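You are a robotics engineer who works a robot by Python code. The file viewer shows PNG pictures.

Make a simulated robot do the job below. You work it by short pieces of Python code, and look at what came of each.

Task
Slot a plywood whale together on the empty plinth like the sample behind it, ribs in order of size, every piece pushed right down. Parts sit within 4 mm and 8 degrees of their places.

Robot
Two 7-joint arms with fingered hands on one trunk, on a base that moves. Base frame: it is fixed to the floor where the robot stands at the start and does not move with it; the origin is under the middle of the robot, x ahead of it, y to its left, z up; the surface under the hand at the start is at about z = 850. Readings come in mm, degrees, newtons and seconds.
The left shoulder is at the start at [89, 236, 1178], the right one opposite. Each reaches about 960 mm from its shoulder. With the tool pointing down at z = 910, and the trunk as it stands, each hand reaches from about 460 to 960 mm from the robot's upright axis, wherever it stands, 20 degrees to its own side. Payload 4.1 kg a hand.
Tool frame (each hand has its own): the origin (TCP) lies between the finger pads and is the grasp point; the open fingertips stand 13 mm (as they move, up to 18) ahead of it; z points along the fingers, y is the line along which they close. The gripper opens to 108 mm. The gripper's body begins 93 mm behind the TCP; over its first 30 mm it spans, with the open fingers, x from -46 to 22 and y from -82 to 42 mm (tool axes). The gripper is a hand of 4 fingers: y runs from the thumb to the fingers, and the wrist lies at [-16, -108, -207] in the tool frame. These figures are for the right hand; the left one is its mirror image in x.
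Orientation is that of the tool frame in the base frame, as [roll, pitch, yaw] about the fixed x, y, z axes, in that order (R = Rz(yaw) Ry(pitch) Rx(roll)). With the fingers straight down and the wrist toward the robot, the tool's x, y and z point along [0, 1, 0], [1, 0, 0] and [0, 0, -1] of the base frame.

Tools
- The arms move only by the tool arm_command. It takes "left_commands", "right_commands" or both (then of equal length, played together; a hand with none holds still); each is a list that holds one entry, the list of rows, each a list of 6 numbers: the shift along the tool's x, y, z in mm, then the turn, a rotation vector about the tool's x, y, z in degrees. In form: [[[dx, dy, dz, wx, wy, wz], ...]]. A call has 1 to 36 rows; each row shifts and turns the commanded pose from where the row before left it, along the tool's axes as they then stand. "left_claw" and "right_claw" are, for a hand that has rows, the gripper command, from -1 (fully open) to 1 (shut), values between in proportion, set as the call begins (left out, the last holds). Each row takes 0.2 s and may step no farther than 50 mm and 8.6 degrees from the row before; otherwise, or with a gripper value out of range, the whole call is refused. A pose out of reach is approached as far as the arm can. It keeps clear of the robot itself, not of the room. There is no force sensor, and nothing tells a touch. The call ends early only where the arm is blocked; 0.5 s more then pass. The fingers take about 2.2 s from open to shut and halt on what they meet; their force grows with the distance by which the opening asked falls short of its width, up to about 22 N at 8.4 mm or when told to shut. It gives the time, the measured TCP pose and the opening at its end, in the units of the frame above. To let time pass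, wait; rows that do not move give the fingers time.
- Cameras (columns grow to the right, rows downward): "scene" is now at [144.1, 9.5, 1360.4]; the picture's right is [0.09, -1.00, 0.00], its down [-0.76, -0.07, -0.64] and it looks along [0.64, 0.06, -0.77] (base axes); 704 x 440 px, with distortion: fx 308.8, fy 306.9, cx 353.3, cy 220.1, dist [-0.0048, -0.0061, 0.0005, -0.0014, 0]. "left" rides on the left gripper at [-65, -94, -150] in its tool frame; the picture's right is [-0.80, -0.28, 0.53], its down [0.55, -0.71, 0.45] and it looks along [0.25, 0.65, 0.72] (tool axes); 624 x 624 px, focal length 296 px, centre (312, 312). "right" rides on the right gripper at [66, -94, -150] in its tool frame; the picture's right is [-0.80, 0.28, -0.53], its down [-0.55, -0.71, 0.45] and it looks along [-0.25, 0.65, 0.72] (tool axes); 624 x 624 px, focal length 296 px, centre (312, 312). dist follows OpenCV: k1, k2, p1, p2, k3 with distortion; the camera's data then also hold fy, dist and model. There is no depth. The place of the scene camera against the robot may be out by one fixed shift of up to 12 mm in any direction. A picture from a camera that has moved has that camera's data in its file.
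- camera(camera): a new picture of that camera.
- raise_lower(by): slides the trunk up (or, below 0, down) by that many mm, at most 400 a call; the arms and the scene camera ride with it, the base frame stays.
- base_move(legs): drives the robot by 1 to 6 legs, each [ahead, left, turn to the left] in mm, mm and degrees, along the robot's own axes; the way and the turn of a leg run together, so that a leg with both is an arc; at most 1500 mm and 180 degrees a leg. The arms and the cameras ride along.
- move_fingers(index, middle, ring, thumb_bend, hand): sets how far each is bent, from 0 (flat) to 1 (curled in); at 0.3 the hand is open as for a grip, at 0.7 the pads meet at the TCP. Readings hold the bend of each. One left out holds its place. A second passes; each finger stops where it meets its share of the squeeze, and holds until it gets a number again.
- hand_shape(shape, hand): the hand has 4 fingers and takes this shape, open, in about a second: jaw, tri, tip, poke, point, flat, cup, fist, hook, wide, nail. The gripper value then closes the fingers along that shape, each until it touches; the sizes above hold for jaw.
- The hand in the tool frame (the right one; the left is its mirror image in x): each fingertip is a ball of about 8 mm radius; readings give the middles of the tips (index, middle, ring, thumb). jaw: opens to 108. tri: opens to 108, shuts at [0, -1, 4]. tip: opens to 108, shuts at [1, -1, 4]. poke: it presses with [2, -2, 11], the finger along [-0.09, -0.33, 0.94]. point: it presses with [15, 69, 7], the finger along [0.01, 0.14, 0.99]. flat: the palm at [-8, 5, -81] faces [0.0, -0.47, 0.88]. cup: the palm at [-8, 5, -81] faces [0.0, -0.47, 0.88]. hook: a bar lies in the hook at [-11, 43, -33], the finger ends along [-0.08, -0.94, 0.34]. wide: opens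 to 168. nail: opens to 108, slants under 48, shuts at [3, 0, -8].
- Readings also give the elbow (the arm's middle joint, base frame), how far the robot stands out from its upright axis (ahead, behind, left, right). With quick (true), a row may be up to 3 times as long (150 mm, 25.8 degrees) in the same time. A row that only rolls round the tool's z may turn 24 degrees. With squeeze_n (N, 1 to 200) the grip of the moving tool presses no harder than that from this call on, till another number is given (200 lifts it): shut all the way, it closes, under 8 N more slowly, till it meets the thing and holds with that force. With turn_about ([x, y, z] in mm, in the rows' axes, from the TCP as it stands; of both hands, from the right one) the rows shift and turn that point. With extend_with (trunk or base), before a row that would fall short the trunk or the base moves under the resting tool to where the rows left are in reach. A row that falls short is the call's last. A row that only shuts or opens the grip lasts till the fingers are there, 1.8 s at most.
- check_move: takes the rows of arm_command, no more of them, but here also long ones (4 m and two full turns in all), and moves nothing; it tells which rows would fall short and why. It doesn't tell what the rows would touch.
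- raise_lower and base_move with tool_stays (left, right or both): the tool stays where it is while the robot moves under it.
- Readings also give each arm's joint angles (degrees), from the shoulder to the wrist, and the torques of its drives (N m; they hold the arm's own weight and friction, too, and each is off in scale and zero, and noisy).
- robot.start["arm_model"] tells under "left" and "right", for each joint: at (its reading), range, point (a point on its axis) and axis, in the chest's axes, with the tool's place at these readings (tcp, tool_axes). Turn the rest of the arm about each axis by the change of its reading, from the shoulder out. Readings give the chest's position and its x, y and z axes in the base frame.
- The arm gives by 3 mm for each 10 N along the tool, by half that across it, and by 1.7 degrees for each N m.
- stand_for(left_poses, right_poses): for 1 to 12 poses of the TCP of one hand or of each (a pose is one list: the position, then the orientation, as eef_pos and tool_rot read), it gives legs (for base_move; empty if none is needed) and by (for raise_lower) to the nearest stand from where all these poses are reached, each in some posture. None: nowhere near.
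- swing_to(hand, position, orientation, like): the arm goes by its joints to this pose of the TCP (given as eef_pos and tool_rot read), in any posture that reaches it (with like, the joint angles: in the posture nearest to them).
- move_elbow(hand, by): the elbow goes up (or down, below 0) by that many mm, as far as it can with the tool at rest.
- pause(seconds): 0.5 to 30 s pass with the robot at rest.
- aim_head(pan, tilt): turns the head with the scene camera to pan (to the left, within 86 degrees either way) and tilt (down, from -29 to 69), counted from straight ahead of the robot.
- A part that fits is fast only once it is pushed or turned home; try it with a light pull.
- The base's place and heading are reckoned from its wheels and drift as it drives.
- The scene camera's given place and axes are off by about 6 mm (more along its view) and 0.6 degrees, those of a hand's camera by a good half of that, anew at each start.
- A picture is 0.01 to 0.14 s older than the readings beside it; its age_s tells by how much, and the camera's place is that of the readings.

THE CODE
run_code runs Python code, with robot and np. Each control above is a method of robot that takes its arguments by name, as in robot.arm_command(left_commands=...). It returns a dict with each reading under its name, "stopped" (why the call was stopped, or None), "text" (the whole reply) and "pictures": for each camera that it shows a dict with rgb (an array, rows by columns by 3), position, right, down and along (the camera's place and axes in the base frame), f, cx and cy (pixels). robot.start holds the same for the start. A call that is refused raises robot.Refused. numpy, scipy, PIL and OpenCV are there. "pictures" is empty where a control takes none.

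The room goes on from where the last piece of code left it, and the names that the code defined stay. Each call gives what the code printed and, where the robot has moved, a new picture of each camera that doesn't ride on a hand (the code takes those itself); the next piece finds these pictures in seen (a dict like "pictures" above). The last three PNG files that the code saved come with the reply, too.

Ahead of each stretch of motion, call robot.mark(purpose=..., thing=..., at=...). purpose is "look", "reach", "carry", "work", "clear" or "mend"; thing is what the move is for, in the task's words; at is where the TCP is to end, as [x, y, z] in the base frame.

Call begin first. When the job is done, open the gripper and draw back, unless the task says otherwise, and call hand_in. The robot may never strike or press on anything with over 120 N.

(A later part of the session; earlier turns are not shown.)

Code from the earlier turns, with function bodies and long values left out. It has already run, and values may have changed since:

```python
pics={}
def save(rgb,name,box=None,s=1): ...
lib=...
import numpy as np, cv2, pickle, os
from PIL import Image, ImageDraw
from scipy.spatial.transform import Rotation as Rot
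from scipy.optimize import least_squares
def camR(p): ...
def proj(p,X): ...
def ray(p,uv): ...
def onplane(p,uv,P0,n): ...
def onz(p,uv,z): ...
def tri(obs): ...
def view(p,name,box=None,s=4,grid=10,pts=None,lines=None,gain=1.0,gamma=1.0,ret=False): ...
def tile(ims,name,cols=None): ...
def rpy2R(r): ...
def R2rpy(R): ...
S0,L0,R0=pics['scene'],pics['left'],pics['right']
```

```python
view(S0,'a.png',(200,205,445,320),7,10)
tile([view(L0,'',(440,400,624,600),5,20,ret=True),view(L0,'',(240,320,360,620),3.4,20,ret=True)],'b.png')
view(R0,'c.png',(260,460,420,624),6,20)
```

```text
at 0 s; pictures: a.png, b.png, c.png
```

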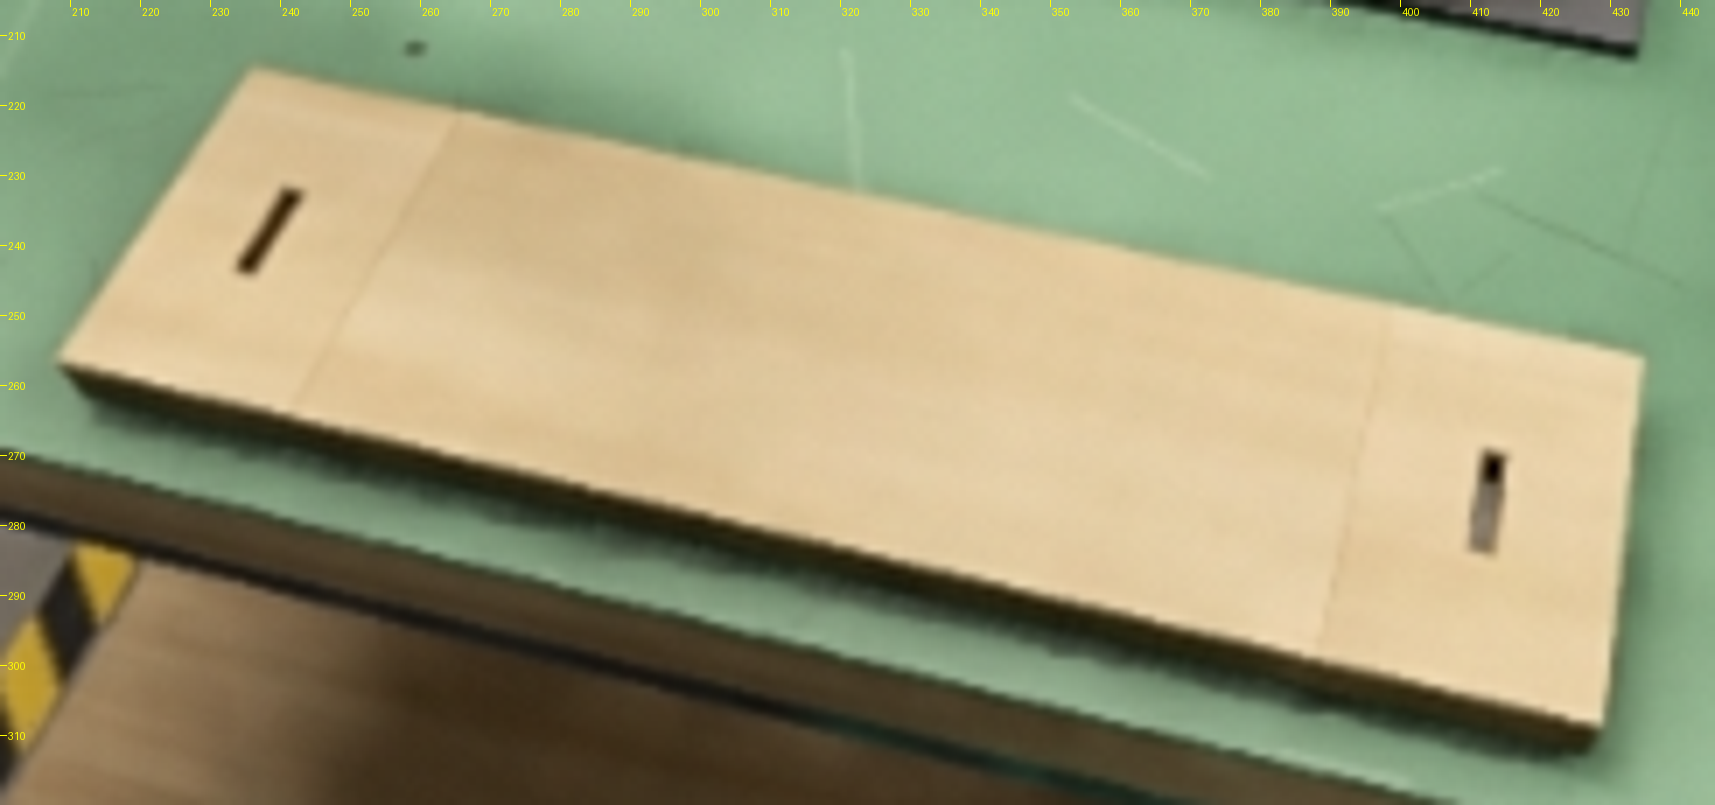

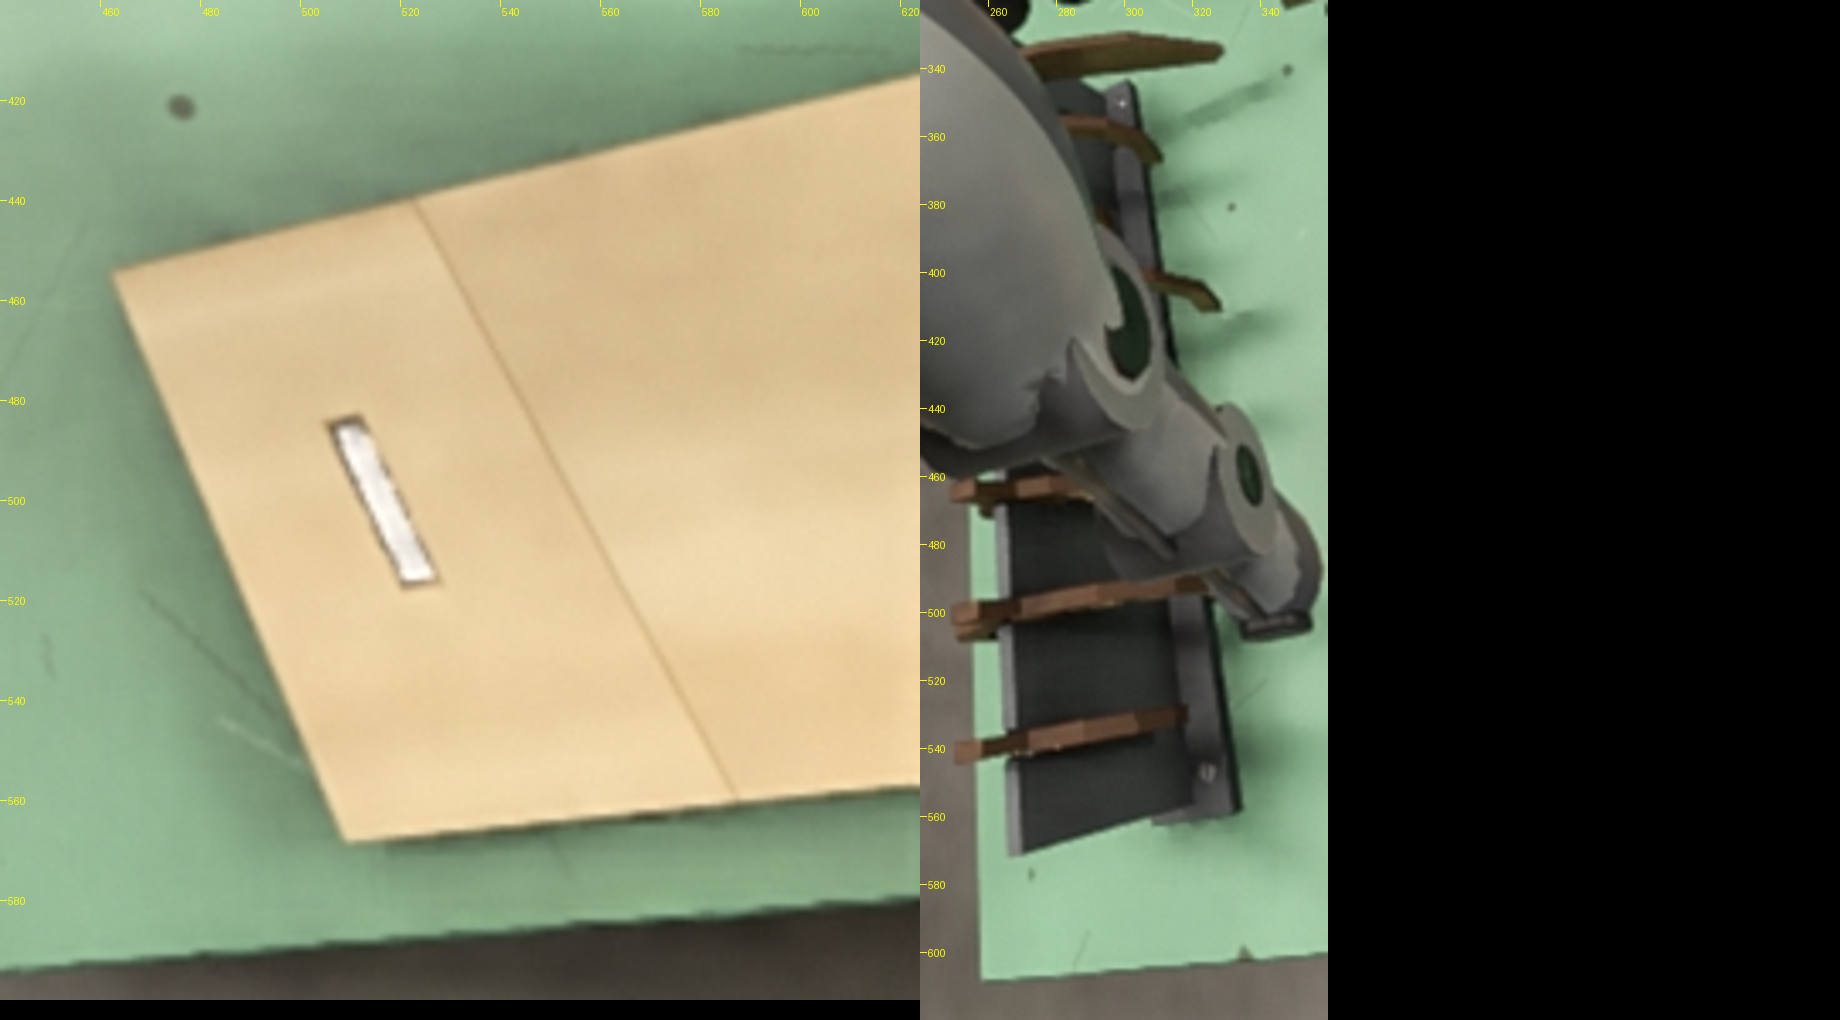

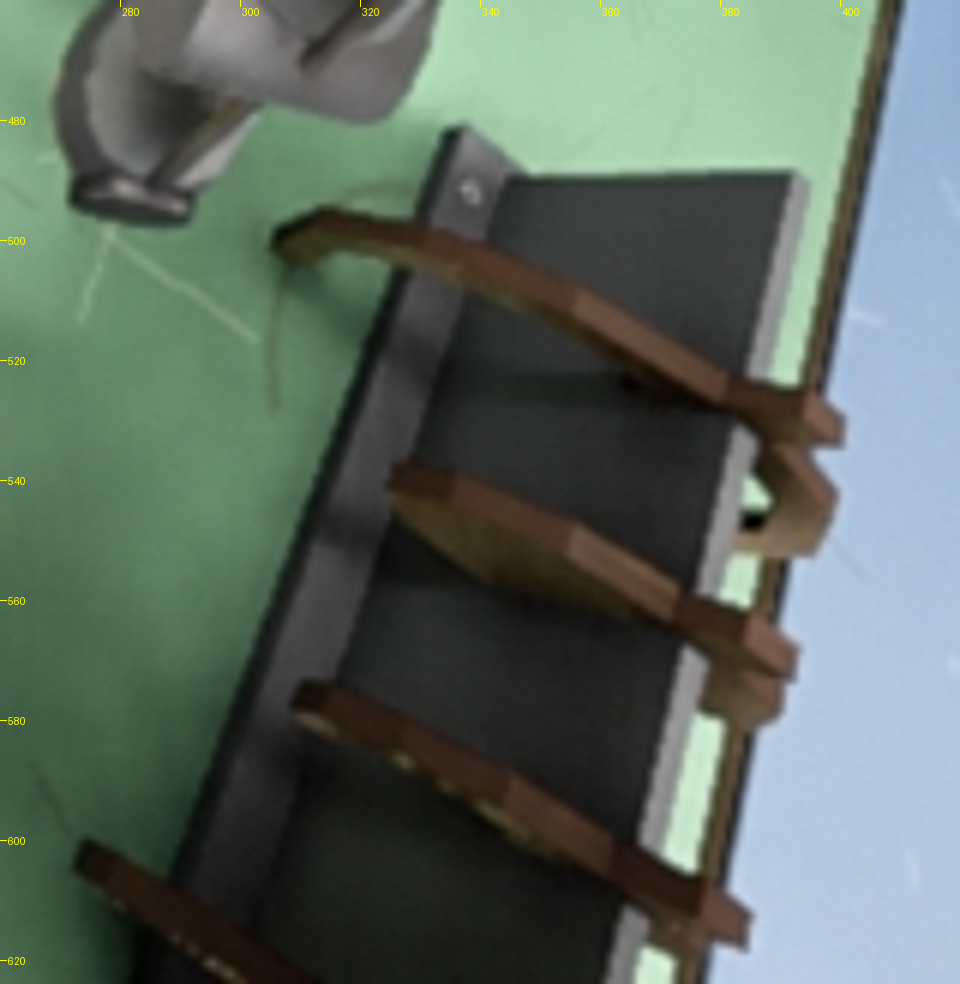

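```python
def c(o,s): return lambda x,y:np.array([o[0]+x/s,o[1]+y/s])
sa=c((240,10),6); sb=c((70,80),8); sc=c((480,130),7); sp=c((200,205),7)
la=c((330,160),5.5); rb=c((0,190),4.5); lc=c((280,0),5); lp=c((440,400),5); rc=c((260,460),6)
lr=lambda x,y:np.array([240+(x-920)/3.4,320+y/3.4])
F={
'trayFL':dict(S=sa(80,1012),L=la(438,1168)),
'trayFR':dict(S=sa(1163,1210),R=rb(877,1398)),
'trayBR':dict(S=sa(1190,995),R=rb(1105,1063)),
'flukeL':dict(S=sa(822,958),L=la(1453,436),R=rb(683,863)),
'flukeR':dict(S=sa(1160,1022),R=rb(1020,1140)),
'flukeSlot':dict(S=sa(966,1063),R=rb(745,1127)),
'plBL':dict(S=sp(250,66),L=lp(111,271)),
'plFL':dict(S=sp(55,360),L=lp(345,843)),
'plslotL':dict(S=sp(270,231),L=lp(383,502)),
'spot1':dict(S=sp(415,48),L=lp(181,107)),
'spot2':dict(S=sb(1302,830),L=lr(1231,207)*0+np.array([624/1.6,635/1.6])),
'spot3':dict(S=sb(1368,558),L=la(99,993)),
'p1topL':dict(S=sa(283,767),L=la(668,752)),
'p1topR':dict(S=sa(334,773),L=la(750,716)),
'p2topL':dict(S=sa(523,806),L=la(1105,563),R=rb(185,628)),
'p2topR':dict(S=sa(573,815),L=la(1203,517),R=rb(257,682)),
'p2botL':dict(S=sa(497,1015),L=la(1036,820),R=rb(163,735)),
'p2botR':dict(S=sa(630,1032),L=la(1278,728),R=rb(338,863)),
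'p1botL':dict(S=sa(281,968),L=la(672,960)),
'p1botR':dict(S=sa(412,990),L=la(884,880),R=rb(50,647)),
'eye':dict(S=sa(163,758),L=la(279,804)),
'jaw':dict(S=sa(76,789),L=la(165,901)),
'forkL':dict(S=sa(248,778),L=la(415,757),R=rb(18,203)),
'forkR':dict(S=sa(1099,912),R=rb(1021,995)),
'sPlFL':dict(S=sa(281,594),L=la(197,517),R=np.array([120,292])/1.6),
'sPlFR':dict(S=sa(1217,727),R=rb(1303,772)),
'stab1':dict(S=sa(406,182),L=lc(346,738),R=np.array([242,160])/1.6),
'stab13':dict(S=sa(1124,287),L=lc(1433,32),R=np.array([512,426])/1.6),
'lrackTopF':dict(S=sb(128,852),L=lr(1014,855)),
'lr1':dict(S=sb(158,700),L=lr(968,752)),
'lr2':dict(S=sb(298,592),L=lr(966,612)),
'lr3':dict(S=sb(403,492),L=lr(964,491)),
'flipTip':dict(S=sb(1272,435),L=lr(1220,52)),
'rrackTopB':dict(S=sc(487,125),R=rc(800,177)),
'rr1':dict(S=sc(555,163),R=rc(826,418)),
'rr2':dict(S=sc(570,262),R=rc(770,645)),
'rr3':dict(S=sc(603,345),R=rc(724,920)),
'rr1tip':dict(S=sc(155,462),R=rc(285,250)),
'tableFL':dict(S=np.array([40+58/3,703/3]),L=lr(981,980)),
}
C={'S':S0,'L':L0,'R':R0}
for k,o in F.items():
    X,r=tri([(C[c_],uv) for c_,uv in o.items()])
    print(k,X.round(1),r.round(1))
print(onz(S0,[sp(1645,357),sp(1603,728),sp(1488,502),sp(270,231),sp(250,66),sp(55,360)],868))
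```

```text
trayFL [686.9 308.3 840.6] [-0.4  0.2  0.1 -0.3]
trayFR [ 614.4 -127.1  844.9] [-0.3  0.   0.1  0.1]
trayBR [ 726.7 -146.1  853.3] [ 0.3 -0.  -0.2 -0.1]
flukeL [707.4   4.6 881.4] [ 0.3 -1.3 -2.5 -1.4 -0.2  3.9]
flukeR [ 688.  -126.1  872.1] [-0.2  0.   0.1  0.1]
flukeSlot [658.2 -50.4 872. ] [-0.6 -0.   0.3  0.2]
plBL [549.2 301.1 862.4] [-1.4  0.7  0.5 -0.9]
plFL [438.2 320.  864.3] [-3.3  1.1  1.2 -1.7]
plslotL [487.1 275.2 863.3] [-2.3  1.   0.7 -1.3]
spot1 [580.3 263.7 839.7] [-1.1  0.6  0.3 -0.7]
spot2 [669.5 357.1 834.9] [-0.7  0.4  0.2 -0.5]
spot3 [810.9 382.9 830.4] [-0.  0.  0. -0.]
p1topL [694.1 202.3 964.3] [ 0.5 -0.5 -0.1  0.4]
p1topR [691.1 183.6 964.4] [ 0.3 -0.2 -0.   0.2]
p2topL [678.  113.9 969.7] [-0.1 -2.3 -2.5 -0.9 -0.1  3.4]
p2topR [674.8  95.7 970.3] [-0.  -2.7 -2.4 -0.7 -0.   3.5]
p2botL [678.8 132.  870.4] [-0.6 -2.6 -2.5 -0.5  0.3  3.8]
p2botR [669.5  77.8 871.1] [-0.3 -1.5 -2.6 -1.3  0.   3.8]
p1botL [695.3 221.  865. ] [ 0. -0. -0.  0.]
p1botR [686.2 167.8 869.9] [-0.9 -1.3 -2.2 -1.3  0.   3.1]
eye [791.4 288.4 895. ] [ 0.4 -0.4 -0.1  0.4]
jaw [805.7 339.6 864.4] [-0.  0.  0. -0.]
forkL [773.8 248.2 905.1] [-0.6 -2.1 -1.4 -0.   0.   2. ]
forkR [718.7 -99.6 899.3] [-0.2  0.   0.1  0.1]
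sPlFL [897.2 259.5 914.4] [ 0.2 -1.2 -0.1  0.7  0.1  0.4]
sPlFR [ 836.7 -155.2  907.3] [ 0.3 -0.  -0.2 -0.1]
stab1 [ 935.9  191.7 1081.2] [-0.3 -3.9 -0.   1.3 -0.1  1.4]
stab13 [ 881.1  -89.1 1074.1] [ 0.4 -4.  -0.7  0.7 -0.2  2.6]
lrackTopF [511.3 553.2 962.3] [-5.7 -0.3  3.4 -2.3]
lr1 [541.7 550.7 982.5] [-4.9 -0.2  2.9 -2. ]
lr2 [583.9 544.2 980.8] [-4.9  0.1  2.9 -2.2]
lr3 [624.9 538.4 980.7] [-3.2  0.3  1.8 -1.6]
flipTip [813.4 402.3 878.1] [ 0.2 -0.1 -0.1  0.2]
rrackTopB [ 709.3 -353.8  967.3] [ 1.6 -0.9 -1.4 -0.1]
rr1 [ 659.2 -345.1  991.2] [ 1.5 -0.9 -1.3 -0.1]
rr2 [ 618.8 -337.   989.3] [ 1.8 -1.  -1.5 -0.1]
rr3 [ 578.4 -327.7  994.8] [ 1.2 -0.7 -0.9 -0.1]
rr1tip [ 669.2 -287.2  855.7] [ 1.  -0.3 -0.8 -0.2]
tableFL [483.  683.7 836.6] [-4.8 -0.6  3.4 -1.9]
[[ 479.56 -115.32  868.  ]
 [ 371.36  -97.2   868.  ]
 [ 430.73  -71.57  868.  ]
 [ 486.73  269.04  868.  ]
 [ 546.73  295.53  868.  ]
 [ 438.94  312.5   868.  ]]
at 0 s; pictures: none, as the robot has not moved
```

```python
lib2 = r'''
ST={}
CMD={}
LOG=[]
SHOTS=[]
def upd(r):
    for k,v in r.items():
        if k not in('pictures','text'): ST[k]=v
    return r
def meas(h): return np.array(ST[h+'_eef_pos'],float), rpy2R(ST[h+'_tool_rot'])
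def Rdown(yaw): return rpy2R([180,0,yaw])
def rows_from(p,R,poses):
    rows=[]
    for q,Q in poses:
        rows.append(list(map(float,np.r_[R.T@(q-p),Rot.from_matrix(R.T@Q).as_rotvec(degrees=True)])))
        p,R=q,Q
    return rows
def path(p,R,wps,v=35,w=7,blend=25,n=None,ease=True):
    P=[np.array(p,float)]+[np.array(a,float) for a,b in wps]; Q=[R]+[b for a,b in wps]
    dp=[];dq=[]
    for i in range(len(P)-1):
        rv=Rot.from_matrix(Q[i].T@Q[i+1]).as_rotvec()
        L=max(np.linalg.norm(P[i+1]-P[i])/v,np.degrees(np.linalg.norm(rv))/w,1e-3)
        m=max(int(np.ceil(L*40)),1)
        for t in np.arange(m)/m:
            dp.append(P[i]+t*(P[i+1]-P[i])); dq.append(Rot.from_matrix(Q[i]@Rot.from_rotvec(rv*t).as_matrix()).as_quat())
    dp.append(P[-1]); dq.append(Rot.from_matrix(Q[-1]).as_quat())
    dp=np.array(dp);dq=np.array(dq)
    for i in range(1,len(dq)):
        if dq[i]@dq[i-1]<0: dq[i]*=-1
    T=(len(dp)-1)/40
    k=int(blend/v*40)
    if len(wps)>1 and k>0:
        A=np.c_[dp,dq]; B=A.copy()
        for i in range(len(A)):
            j=min(k,i,len(A)-1-i); B[i]=A[i-j:i+j+1].mean(0)
        dp,dq=B[:,:3],B[:,3:]
    if n is None: n=max(int(np.ceil(T+(1.0 if ease and T>1.5 else 0))),1)
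    wt=np.ones(n)
    if ease and n>=3: wt[0]=wt[-1]=0.5
    s=np.cumsum(wt)/wt.sum()*(len(dp)-1)
    out=[]
    for x in s:
        i=min(int(x),len(dp)-2); f=x-i
        q=dq[i]*(1-f)+dq[i+1]*f
        out.append((dp[i]*(1-f)+dp[i+1]*f,Rot.from_quat(q/np.linalg.norm(q)).as_matrix()))
    out[-1]=(P[-1],Q[-1])
    return out
def check(h,wps):
    p,R=CMD[h]
    poses=[]
    for q,Q in wps:
        poses+=path(p,R,[(q,Q)],v=400,w=45,ease=False); p,R=np.array(q,float),Q
    r=robot.check_move(**{h+'_commands':[rows_from(*CMD[h],poses)]})
    return r['text']
def status(h):
    p,R=meas(h); q,Q=CMD[h]
    e=Rot.from_matrix(R@Q.T).as_rotvec(degrees=True)
    return '%s t=%.1f pos %s rot %s err %s %s w=%.1f'%(h,ST['time'],p,np.array(ST[h+'_tool_rot']),p-q,e,ST[h+'_grip_width'])
def move(left=None,right=None,lc=None,rc=None,v=35,w=7,blend=25,n=None,hold=0,quiet=False,ease=True,**kw):
    W={h:x for h,x in(('left',left),('right',right)) if x is not None}
    if n is None: n=max(len(path(*CMD[h],x,v,w,blend,None,ease)) for h,x in W.items())
    PS={h:path(*CMD[h],x,v,w,blend,n,ease) for h,x in W.items()}
    for h in PS: PS[h]+= [PS[h][-1]]*hold
    N=n+hold
    for i0 in range(0,N,36):
        a=dict(kw)
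        for h in PS: a[h+'_commands']=[rows_from(*CMD[h],PS[h][i0:i0+36])]
        if lc is not None: a['left_claw']=float(lc)
        if rc is not None: a['right_claw']=float(rc)
        r=upd(robot.arm_command(**a))
        for h in PS: CMD[h]=PS[h][i0:i0+36][-1]
        LOG.append((dict(ST),dict(CMD)))
        if r['stopped']:
            print('STOPPED',r['stopped']); print(r['text'][:900])
            for h in PS: CMD[h]=meas(h)
            raise RuntimeError('stopped')
    if not quiet:
        for h in PS: print(status(h))
    return r
def shot(c,tag=''):
    r=robot.camera(camera=c); p=dict(r['pictures'][c])
    if 'left_eef_pos' in r: upd(r)
    p['cam']=c; p['tag']=tag; p['st']=dict(ST); p['id']=len(SHOTS); p['cmd']=dict(CMD)
    p['pos0']=np.array(p['position']); p['R0']=camR(p)
    SHOTS.append(p); 
    if 'recal' in globals(): recal(p)
    return p
def dump(): pickle.dump((SHOTS,LOG,CMD,ST),open('state.pkl','wb'))
'''
open('lib2.py','w').write(lib2); exec(lib2)
upd(robot.start)
for h in('left','right'): CMD[h]=meas(h)
r=robot.camera(camera='left'); print(r.keys()); print(r['text'][:600])
for c_,p in pics.items():
    p['cam']=c_;p['tag']='start';p['st']=dict(ST);p['id']=len(SHOTS);p['pos0']=np.array(p['position']);p['R0']=camR(p);p['cmd']=dict(CMD);SHOTS.append(p)
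print('L post',check('left',[([692,193,945],Rdown(81)),([692,193,1030],Rdown(81)),([487,272,1000],Rdown(-9)),([487,272,945],Rdown(-9))]))
print('R post',check('right',[([676,105,945],Rdown(81)),([676,105,1030],Rdown(81)),([431,-72,1000],Rdown(171)),([431,-72,945],Rdown(171))]))
print('L ribs',check('left',[([542,550,980],Rdown(81)),([835,505,980],Rdown(81)),([835,505,1100],Rdown(81)),([485,240,1030],Rdown(-9)),([437,-40,1030],Rdown(-9))]))
print('R ribs',check('right',[([660,-345,980],Rdown(81)),([410,-300,1010],Rdown(81)),([410,-300,1100],Rdown(81)),([437,-40,1030],Rdown(171)),([497,335,1030],Rdown(171))]))
print('L ribs w',check('left',[([542,550,980],Rdown(-9)),([835,505,980],Rdown(-9)),([835,505,1100],Rdown(-9)),([485,240,1030],Rdown(81)),([437,-40,1030],Rdown(81))]))
print('R ribs w',check('right',[([660,-345,980],Rdown(171)),([410,-300,1010],Rdown(171)),([410,-300,1100],Rdown(171)),([437,-40,1030],Rdown(81)),([497,335,1030],Rdown(81))]))
print('R fluke',check('right',[([658,-50,872],Rdown(81)),([658,-50,1080],Rdown(81)),([412,-190,1000],Rdown(-9))]))
print('L fluke',check('left',[([658,-50,872],Rdown(81)),([658,-50,1080],Rdown(81)),([412,-190,1000],Rdown(-9))]))
```

```text
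dict_keys(['stopped', 'text', 'taken', 'pictures'])
taken
L post every row is in reach
left fingertips at the last pose, as now bent (base frame): [[467.0, 213.0, 941.0], [486.0, 209.0, 941.0], [504.0, 206.0, 945.0], [502.0, 331.0, 943.0]]
R post right hand would fall short: row 4, 5 (row 4: joint 7 at its end (1 is at the shoulder); short by 42.0 mm and 13.0 degrees; another posture of the arm reaches the last pose; with extend_with the robot looks for a place from which the rows are in reach)
right fingertips at the last pose, as now bent (base frame): [[433.0, -12.0, 941.0], [452.0, -14.0, 941.0], [469.0, -17.0, 945.0], [429.0, -135.0, 943.0]]
L ribs every row is in reach
left fingertips at the last pose, as now bent (base frame): [[417.0, -99.0, 1026.0], [436.0, -103.0, 1026.0], [453.0, -106.0, 1030.0], [452.0, 19.0, 1028.0]]
R ribs right hand would fall short: row 5, 6 (row 5: joint 7 at its end (1 is at the shoulder); short by 35.0 mm and 12.0 degrees; another posture of the arm reaches the last pose; with extend_with the robot looks for a place from which the rows are in reach)
right fingertips at the last pose, as now bent (base frame): [[499.0, 395.0, 1025.0], [518.0, 393.0, 1025.0], [536.0, 390.0, 1029.0], [496.0, 272.0, 1027.0]]
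L ribs w left hand would fall short: row 4, 5, 6, 7, 8 (row 4: joint 6 at its end (1 is at the shoulder); short by 171.0 mm and 0.0 degrees; another posture of the arm reaches the last pose; with extend_with the robot looks for a place from which the rows are in reach)
left fingertips at the last pose, as now bent (base frame): [[494.0, -59.0, 1027.0], [498.0, -40.0, 1027.0], [501.0, -22.0, 1030.0], [376.0, -24.0, 1028.0]]
R ribs w right hand would fall short: row 1, 2, 3, 4, 5, 7 (row 1: joint 7 at its end (1 is at the shoulder); short by 30.0 mm and 7.0 degrees; the last pose is in reach with the trunk moved by 50.0 mm; with extend_with the robot looks for a place from which the rows are in reach)
right fingertips at the last pose, as now bent (base frame): [[560.0, 332.0, 1025.0], [558.0, 314.0, 1025.0], [555.0, 296.0, 1029.0], [437.0, 336.0, 1027.0]]
R fluke every row is in reach
right fingertips at the last pose, as now bent (base frame): [[412.0, -253.0, 996.0], [393.0, -251.0, 996.0], [375.0, -248.0, 1000.0], [415.0, -130.0, 998.0]]
L fluke left hand would fall short: row 3 (row 3: the arm would meet the other arm; short by 5.0 mm and 0.0 degrees; another posture of the arm reaches the last pose; with extend_with the robot looks for a place from which the rows are in reach)
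left fingertips at the last pose, as now bent (base frame): [[392.0, -249.0, 997.0], [411.0, -253.0, 997.0], [429.0, -256.0, 1001.0], [427.0, -131.0, 999.0]]
at 0 s; pictures: scene
```

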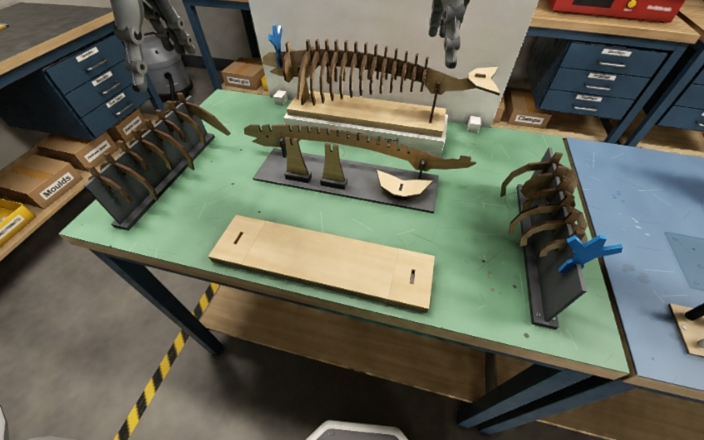

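```python
lib3 = r'''
AM=robot.start['arm_model']
def fk(h,q,full=False):
    m=AM[h]; R=np.eye(3); t=np.zeros(3); pts=[]
    for i in range(7):
        a=np.array(m['axis'][i]); a=a/np.linalg.norm(a); p=np.array(m['point'][i])
        pts.append(R@p+t)
        Ri=Rot.from_rotvec(a*np.radians(q[i]-m['at'][i])).as_matrix()
        t=t+R@(p-Ri@p); R=R@Ri
    Rc=np.array(ST['chest axes']).T; pc=np.array(ST['chest position'])
    P=Rc@(R@np.array(m['tcp'])+t)+pc; Q=Rc@R@np.array(m['tool_axes']).T
    if full: return P,Q,[Rc@x+pc for x in pts]
    return P,Q
def ik(h,P,Q,q0,wm=0.0):
    rg=np.array(AM[h]['range']); mid=rg.mean(1); hf=(rg[:,1]-rg[:,0])/2
    def f(q):
        p,R=fk(h,q)
        return np.r_[p-P,Rot.from_matrix(R@Q.T).as_rotvec(degrees=True)*4,((q-mid)/hf)**6*1.0,(q-q0)*0.002]
    r=least_squares(f,np.clip(q0,rg[:,0]+1,rg[:,1]-1),bounds=(rg[:,0],rg[:,1]))
    return r.x,np.linalg.norm(r.fun[:6])
'''
open('lib3.py','w').write(lib3); exec(lib3)
qr=np.array(ST['right_joint angles']); qf=qr+np.array([0,0,0,0,180,0,180]); qf[5]*=-1
print(fk('right',qr)[0],fk('right',qf)[0],R2rpy(fk('right',qf)[1]))
T=[('post',[676,105,945],81),('postP',[431,-72,945],171),('postP',[431,-72,945],-9),('spine',[715,-90,890],81),('spineP',[431,-72,960],81),
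('rk1',[660,-345,980],81),('rk7',[410,-300,1010],81),('pl',[437,-40,1010],171),('pl',[497,335,1030],171),
('rk1',[660,-345,980],-9),('rk7',[410,-300,1010],-9),('pl',[437,-40,1010],81),('pl',[497,335,1030],81),('fl',[658,-50,872],81),('fl',[412,-190,980],-9)]
for n_,P,y in T:
    s=''
    for q0 in(qr,qf):
        q,e=ik('right',np.array(P,float),Rdown(y),q0); s+=' | %s e=%.1f elb %s'%(q.round(0),e,fk('right',q,True)[2][3].round(0))
    print(n_,P,y,s)
ql=np.array(ST['left_joint angles'])
for n_,P,y in [('post',[692,193,945],81),('postP',[487,272,945],-9),('rk',[542,550,980],81),('rk',[835,505,980],81),('pl',[485,240,1030],-9),('pl',[437,-40,1030],-9),('rk',[542,550,980],171),('rk',[835,505,980],171),('pl',[485,240,1030],81),('pl',[437,-40,1030],81)]:
    q,e=ik('left',np.array(P,float),Rdown(y),ql); print(n_,P,y,q.round(0),round(e,1),fk('left',q,True)[2][3].round(0))
```

```text
[ 668.44  -78.93 1179.77] [ 751.44 -157.26 1242.61] [179.91   0.03  89.96]
post [676, 105, 945] 81  | [ 102.   19.  -92.   71. -110.   71.  -92.] e=0.0 elb [ 468. -192. 1261.] | [ 95.  21. -92.  93.  58. -79. 108.] e=0.0 elb [ 474. -217. 1222.]
postP [431, -72, 945] 171  | [ 121.   54. -134.  126.  -90.    3. -172.] e=22.9 elb [ 375. -385. 1402.] | [ 39.  43. -33. 143.  74. -86.   6.] e=0.0 elb [ 328. -458.  975.]
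postP [431, -72, 945] -9  | [ 114.   28. -113.  105.  -66.   88.    3.] e=0.0 elb [ 443. -229. 1350.] | [ 149.    2. -135.  121.  152.  -49.  168.] e=0.0 elb [ 288.  -19. 1456.]
spine [715, -90, 890] 81  | [  90.   42.  -93.   82. -118.   62.  -99.] e=0.0 elb [ 454. -354. 1228.] | [ 75.  42. -83. 102.  43. -76.  94.] e=0.0 elb [ 441. -386. 1140.]
spineP [431, -72, 960] 81  | [ 114.   42. -102.  134. -114.   78.  -50.] e=0.0 elb [ 422. -314. 1370.] | [  74.   39.  -73.  144.   56. -115.  121.] e=43.0 elb [ 445. -372. 1130.]
rk1 [660, -345, 980] 81  | [  84.   79.  -84.   97. -108.   56. -126.] e=0.0 elb [ 299. -547. 1263.] | [ 61.  77. -63. 118.  53. -69.  71.] e=0.0 elb [ 287. -564. 1184.]
rk7 [410, -300, 1010] 81  | [  34.   89.  -15.  143. -110.   88. -109.] e=0.0 elb [ 180. -608. 1193.] | [  28.   60.   -3.  144.   70. -115.   67.] e=80.2 elb [ 241. -555. 1026.]
pl [437, -40, 1010] 171  | [  87.   61.  -75.  125.  -90.   49. -172.] e=27.9 elb [ 390. -466. 1250.] | [ 53.  44. -35. 142.  81. -84.  15.] e=0.0 elb [ 383. -441. 1042.]
pl [497, 335, 1030] 171  | [ 100.    7.  -74.   69.  -90.   52. -172.] e=25.8 elb [ 455. -113. 1236.] | [ 97.   6. -71.  87.  80. -56.  23.] e=0.0 elb [ 458. -115. 1214.]
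rk1 [660, -345, 980] -9  | [ 104.   54. -114.   74.  -88.   94.  -48.] e=0.0 elb [ 409. -407. 1317.] | [ 107.   55. -117.   98.   95.  -92.  155.] e=0.0 elb [ 402. -409. 1332.]
rk7 [410, -300, 1010] -9  | [ 118.   68. -119.  126.  -81.   95.  -13.] e=0.0 elb [ 328. -464. 1386.] | [ 145.   51. -147.  143.  113.  -66.  172.] e=20.4 elb [ 294. -340. 1506.]
pl [437, -40, 1010] 81  | [ 119.   42.  -97.  130. -105.   78.  -57.] e=0.0 elb [ 407. -304. 1400.] | [  84.   38.  -70.  144.   67. -115.  126.] e=27.9 elb [ 460. -342. 1190.]
pl [497, 335, 1030] 81  | [124.  -9. -90.  53. -91.  81. -84.] e=0.0 elb [ 360.   16. 1320.] | [125.  -7. -92.  78.  87. -80. 120.] e=0.0 elb [ 365.    5. 1330.]
fl [658, -50, 872] 81  | [  93.   38.  -96.   92. -122.   66.  -86.] e=0.0 elb [ 460. -330. 1234.] | [ 78.  40. -90. 110.  41. -79. 106.] e=0.0 elb [ 449. -369. 1148.]
fl [412, -190, 980] -9  | [ 115.   48. -115.  120.  -73.   90.    0.] e=0.0 elb [ 406. -352. 1378.] | [ 153.   11. -147.  137.  143.  -39.  166.] e=0.0 elb [ 276.  -71. 1500.]
post [692, 193, 945] 81 [ 61.  56. -60. 112.  48. -72.  61.] 0.0 [ 372.  489. 1112.]
postP [487, 272, 945] -9 [ 39.  73. -29. 123. 113. -77. -47.] 0.0 [ 247.  581. 1111.]
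rk [542, 550, 980] 81 [ 28. 108. -42. 115.  88. -34.  20.] 0.0 [ 108.  607. 1282.]
rk [835, 505, 980] 81 [ 67.  52. -40.  47.  72. -64.  -6.] 0.0 [ 399.  462. 1140.]
pl [485, 240, 1030] -9 [ 50.  74. -28. 124. 119. -80. -38.] 0.0 [ 276.  572. 1150.]
pl [437, -40, 1030] -9 [ 70.  39. -48. 131.  91. -74.   3.] 0.0 [ 439.  385. 1116.]
rk [542, 550, 980] 171 [ 82.  94. -95. 120.  64. -90. 128.] 0.0 [ 210.  590. 1275.]
rk [835, 505, 980] 171 [  88.   34. -110.   21.   89.  -76.   89.] 0.8 [ 466.  323. 1187.]
pl [485, 240, 1030] 81 [  38.   49.  -13.  144.   59. -115.   56.] 25.9 [311. 496. 999.]
pl [437, -40, 1030] 81 [101.  37. -83. 144.  62. -92. 121.] 0.0 [ 455.  309. 1293.]
at 0 s; pictures: none, as the robot has not moved
```

```python
def g(w): return 1-w/54.
robot.mark(purpose='reach',thing='left post',at=[692,193,942])
upd(robot.hand_shape(shape='tri',hand='left'))
print(ST['left_fingertips'],ST['left_bend'])
L1=shot('left','tri open')
move(left=[([650,245,1100],Rdown(85))],lc=g(44))
L2=shot('left','way to post1')
print(ST['left_fingertips'],ST['left_bend'])
move(left=[([690,196,1030],Rdown(81))])
L3=shot('left','over post1'); R1=shot('right','left over post1'); S1=shot('scene','left over post1')
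print(ST['left_fingertips'],ST['left_bend'],ST['chest position'],ST['robot x, y, heading'])
view(L2,'a.png',None,1.8,50); view(L3,'b.png',None,1.8,50)
```

```text
[[-10.7, 61.7, 4.2], [10.0, 61.9, 4.3], [27.0, -6.6, -57.3], [7.4, -61.2, 1.6]] [0.3, 0.3, 0.93, 0.31]
left t=3.0 pos [ 648.4  243.9 1100.9] rot [-179.9    0.    85. ] err [-1.6 -1.1  0.9] [ 0.01  0.1  -0.  ] w=43.0
[[-8.5, 28.7, 4.4], [9.5, 28.6, 4.3], [27.4, -8.1, -59.5], [3.3, -31.0, 2.8]] [0.54, 0.54, 0.95, 0.54]
left t=4.3 pos [ 689.2  193.4 1029.2] rot [-179.7   -0.1   80.9] err [-0.8 -2.6 -0.8] [ 0.15  0.28 -0.1 ] w=43.0
[[-8.5, 28.7, 4.4], [9.5, 28.6, 4.3], [27.4, -8.1, -59.5], [3.3, -31.0, 2.8]] [0.54, 0.54, 0.95, 0.54] [5.9, 0.2, 1168.3] [0.4, -2.2, -0.0]
at 4 s; pictures: scene, a.png, b.png
```

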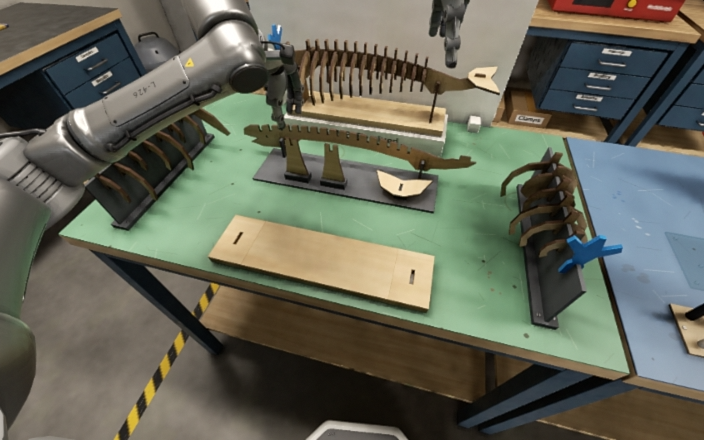

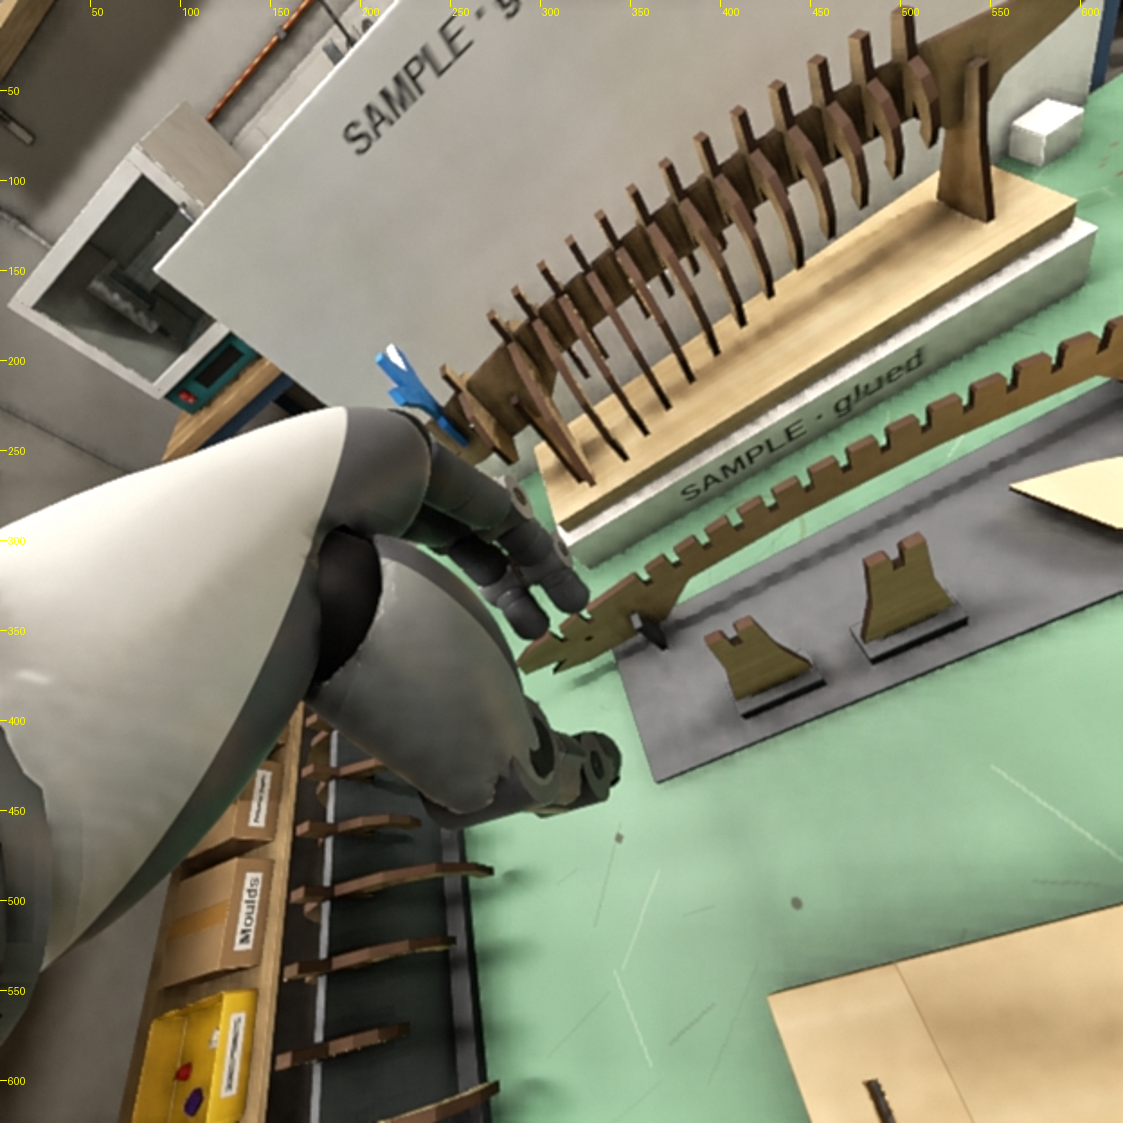

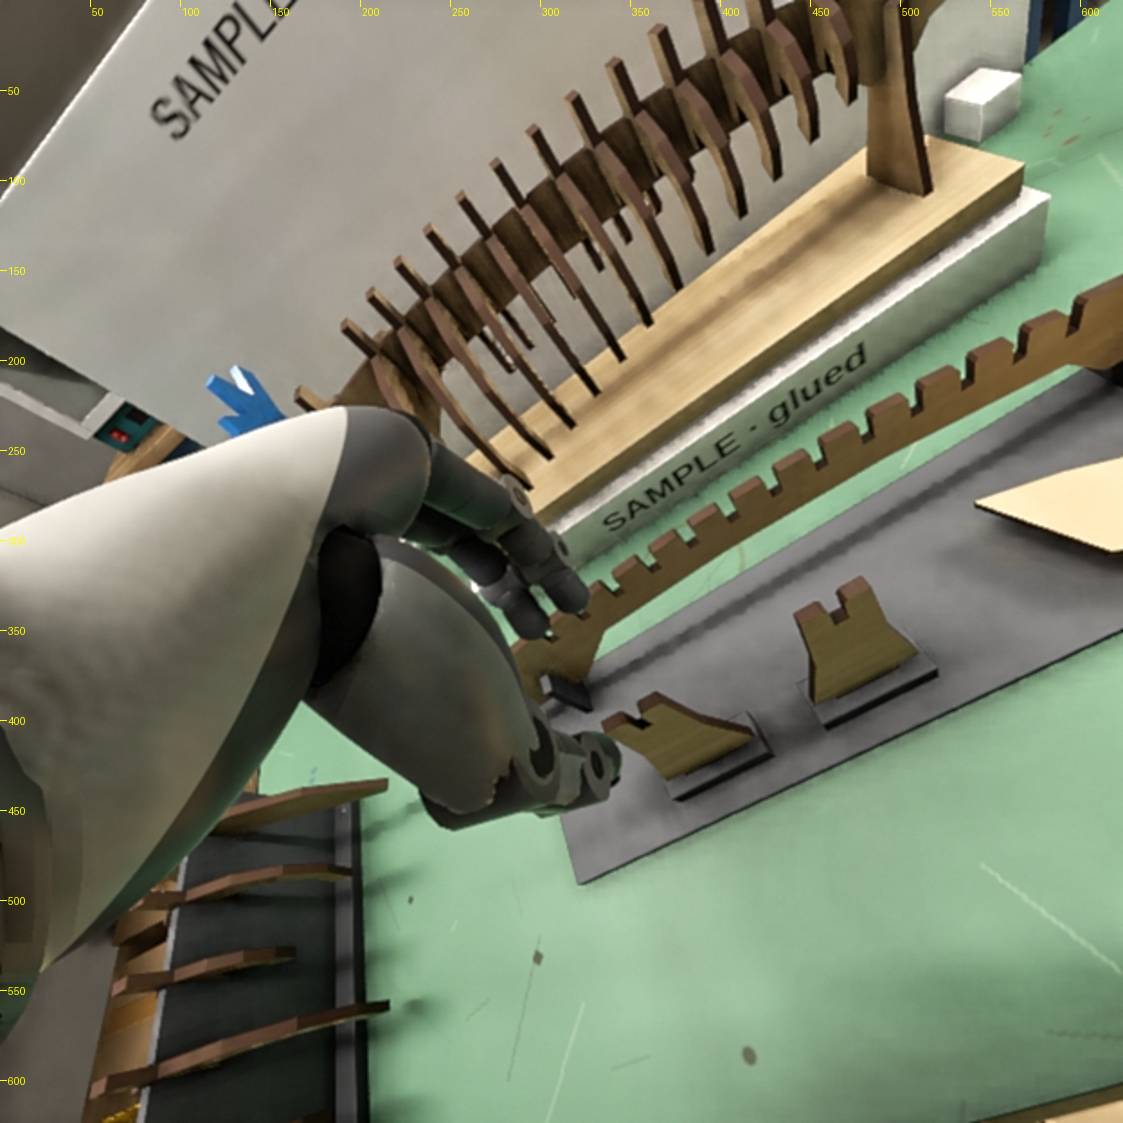

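```python
lib4 = r'''
def mount0(p):
    h=p['cam']; P=np.array(p['st'][h+'_eef_pos']); R=rpy2R(p['st'][h+'_tool_rot'])
    return R.T@(p['pos0']-P), R.T@p['R0']
sift=cv2.SIFT_create(nfeatures=6000,contrastThreshold=0.012,edgeThreshold=12)
def feats(p):
    if 'kp' not in p:
        g_=cv2.cvtColor(np.asarray(p['rgb']).astype(np.uint8),cv2.COLOR_RGB2GRAY)
        g_=cv2.resize(g_,None,fx=2,fy=2,interpolation=cv2.INTER_CUBIC)
        k,d=sift.detectAndCompute(g_,None)
        p['kp']=np.array([(np.array(x.pt)+0.25)/2 for x in k]); p['ks']=np.array([x.size/2 for x in k])
        d=d/np.maximum(d.sum(1,keepdims=True),1); p['de']=np.sqrt(d)
    return p['kp'],p['de']
def match(a,b,tol=5,ratio=0.75):
    ka,da=feats(a);kb,db=feats(b)
    D=np.sqrt(np.maximum(2-2*da@db.T,0))
    ra,rb_=ray(a,ka),ray(b,kb); t=b['position']-a['position']; t/=np.linalg.norm(t)
    n=np.cross(t,ra); n/=np.linalg.norm(n,axis=1,keepdims=True)
    E=np.abs(n@rb_.T)*300
    D2=np.where(E<tol,D,2)
    j=D2.argmin(1); out=[]
    for i in range(len(ka)):
        d=D2[i,j[i]]
        if d>0.42 or D2[:,j[i]].argmin()!=i: continue
        far=np.linalg.norm(kb-kb[j[i]],axis=1)>2
        if d>ratio*D2[i][far].min(): continue
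        if np.linalg.norm(ka[i]-kb[j[i]])<2 and a['cam']==b['cam']: continue
        if a['ks'][i]>9 or b['ks'][j[i]]>9: continue
        out.append((i,j[i]))
    return out
'''
open('lib4.py','w').write(lib4); exec(lib4)
for p in SHOTS:
    if p['cam']!='scene': m=mount0(p); print(p['id'],p['cam'],m[0],R2rpy(m[1]),p['st'][p['cam']+'_eef_pos'])
    else: print(p['id'],p['position'],p['along'],p['right'])
for a,b in[(L0,L2),(L2,L3),(L0,L3),(L0,S0),(R0,S0),(L0,R0),(L3,R0),(L2,R0)]:
    print(a['id'],b['id'],len(match(a,b,tol=7)))
view(L3,'a.png',(290,250,624,500),5,20)
view(L2,'b.png',(280,230,624,450),5,20)
```

```text
0 [ 144.1    9.5 1360.4] [ 0.64  0.06 -0.77] [ 0.09 -1.    0.  ]
1 left [ -63.64  -94.56 -149.25] [  32.03  -32.03 -160.49] [579.9, 325.4, 1174.1]
2 right [  65.32  -91.65 -148.63] [ 31.93  32.39 160.56] [671.6, -78.3, 1178.4]
3 left [ -63.8   -93.66 -148.84] [  31.89  -32.11 -160.43] [580.3, 325.4, 1173.9]
4 left [ -65.    -93.75 -150.74] [  31.77  -32.18 -160.4 ] [648.4, 243.9, 1100.9]
5 left [ -65.58  -95.06 -149.92] [  31.91  -32.24 -160.41] [689.2, 193.4, 1029.2]
6 right [  64.27  -95.25 -150.93] [ 31.85  32.19 160.54] [674.1, -78.8, 1177.6]
7 [ 144.9    8.7 1360.4] [ 0.64  0.06 -0.77] [ 0.09 -1.   -0.  ]
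1 4 638
4 5 499
1 5 258
1 0 106
2 0 78
1 2 81
5 2 73
4 2 82
at 4 s; pictures: a.png, b.png
```

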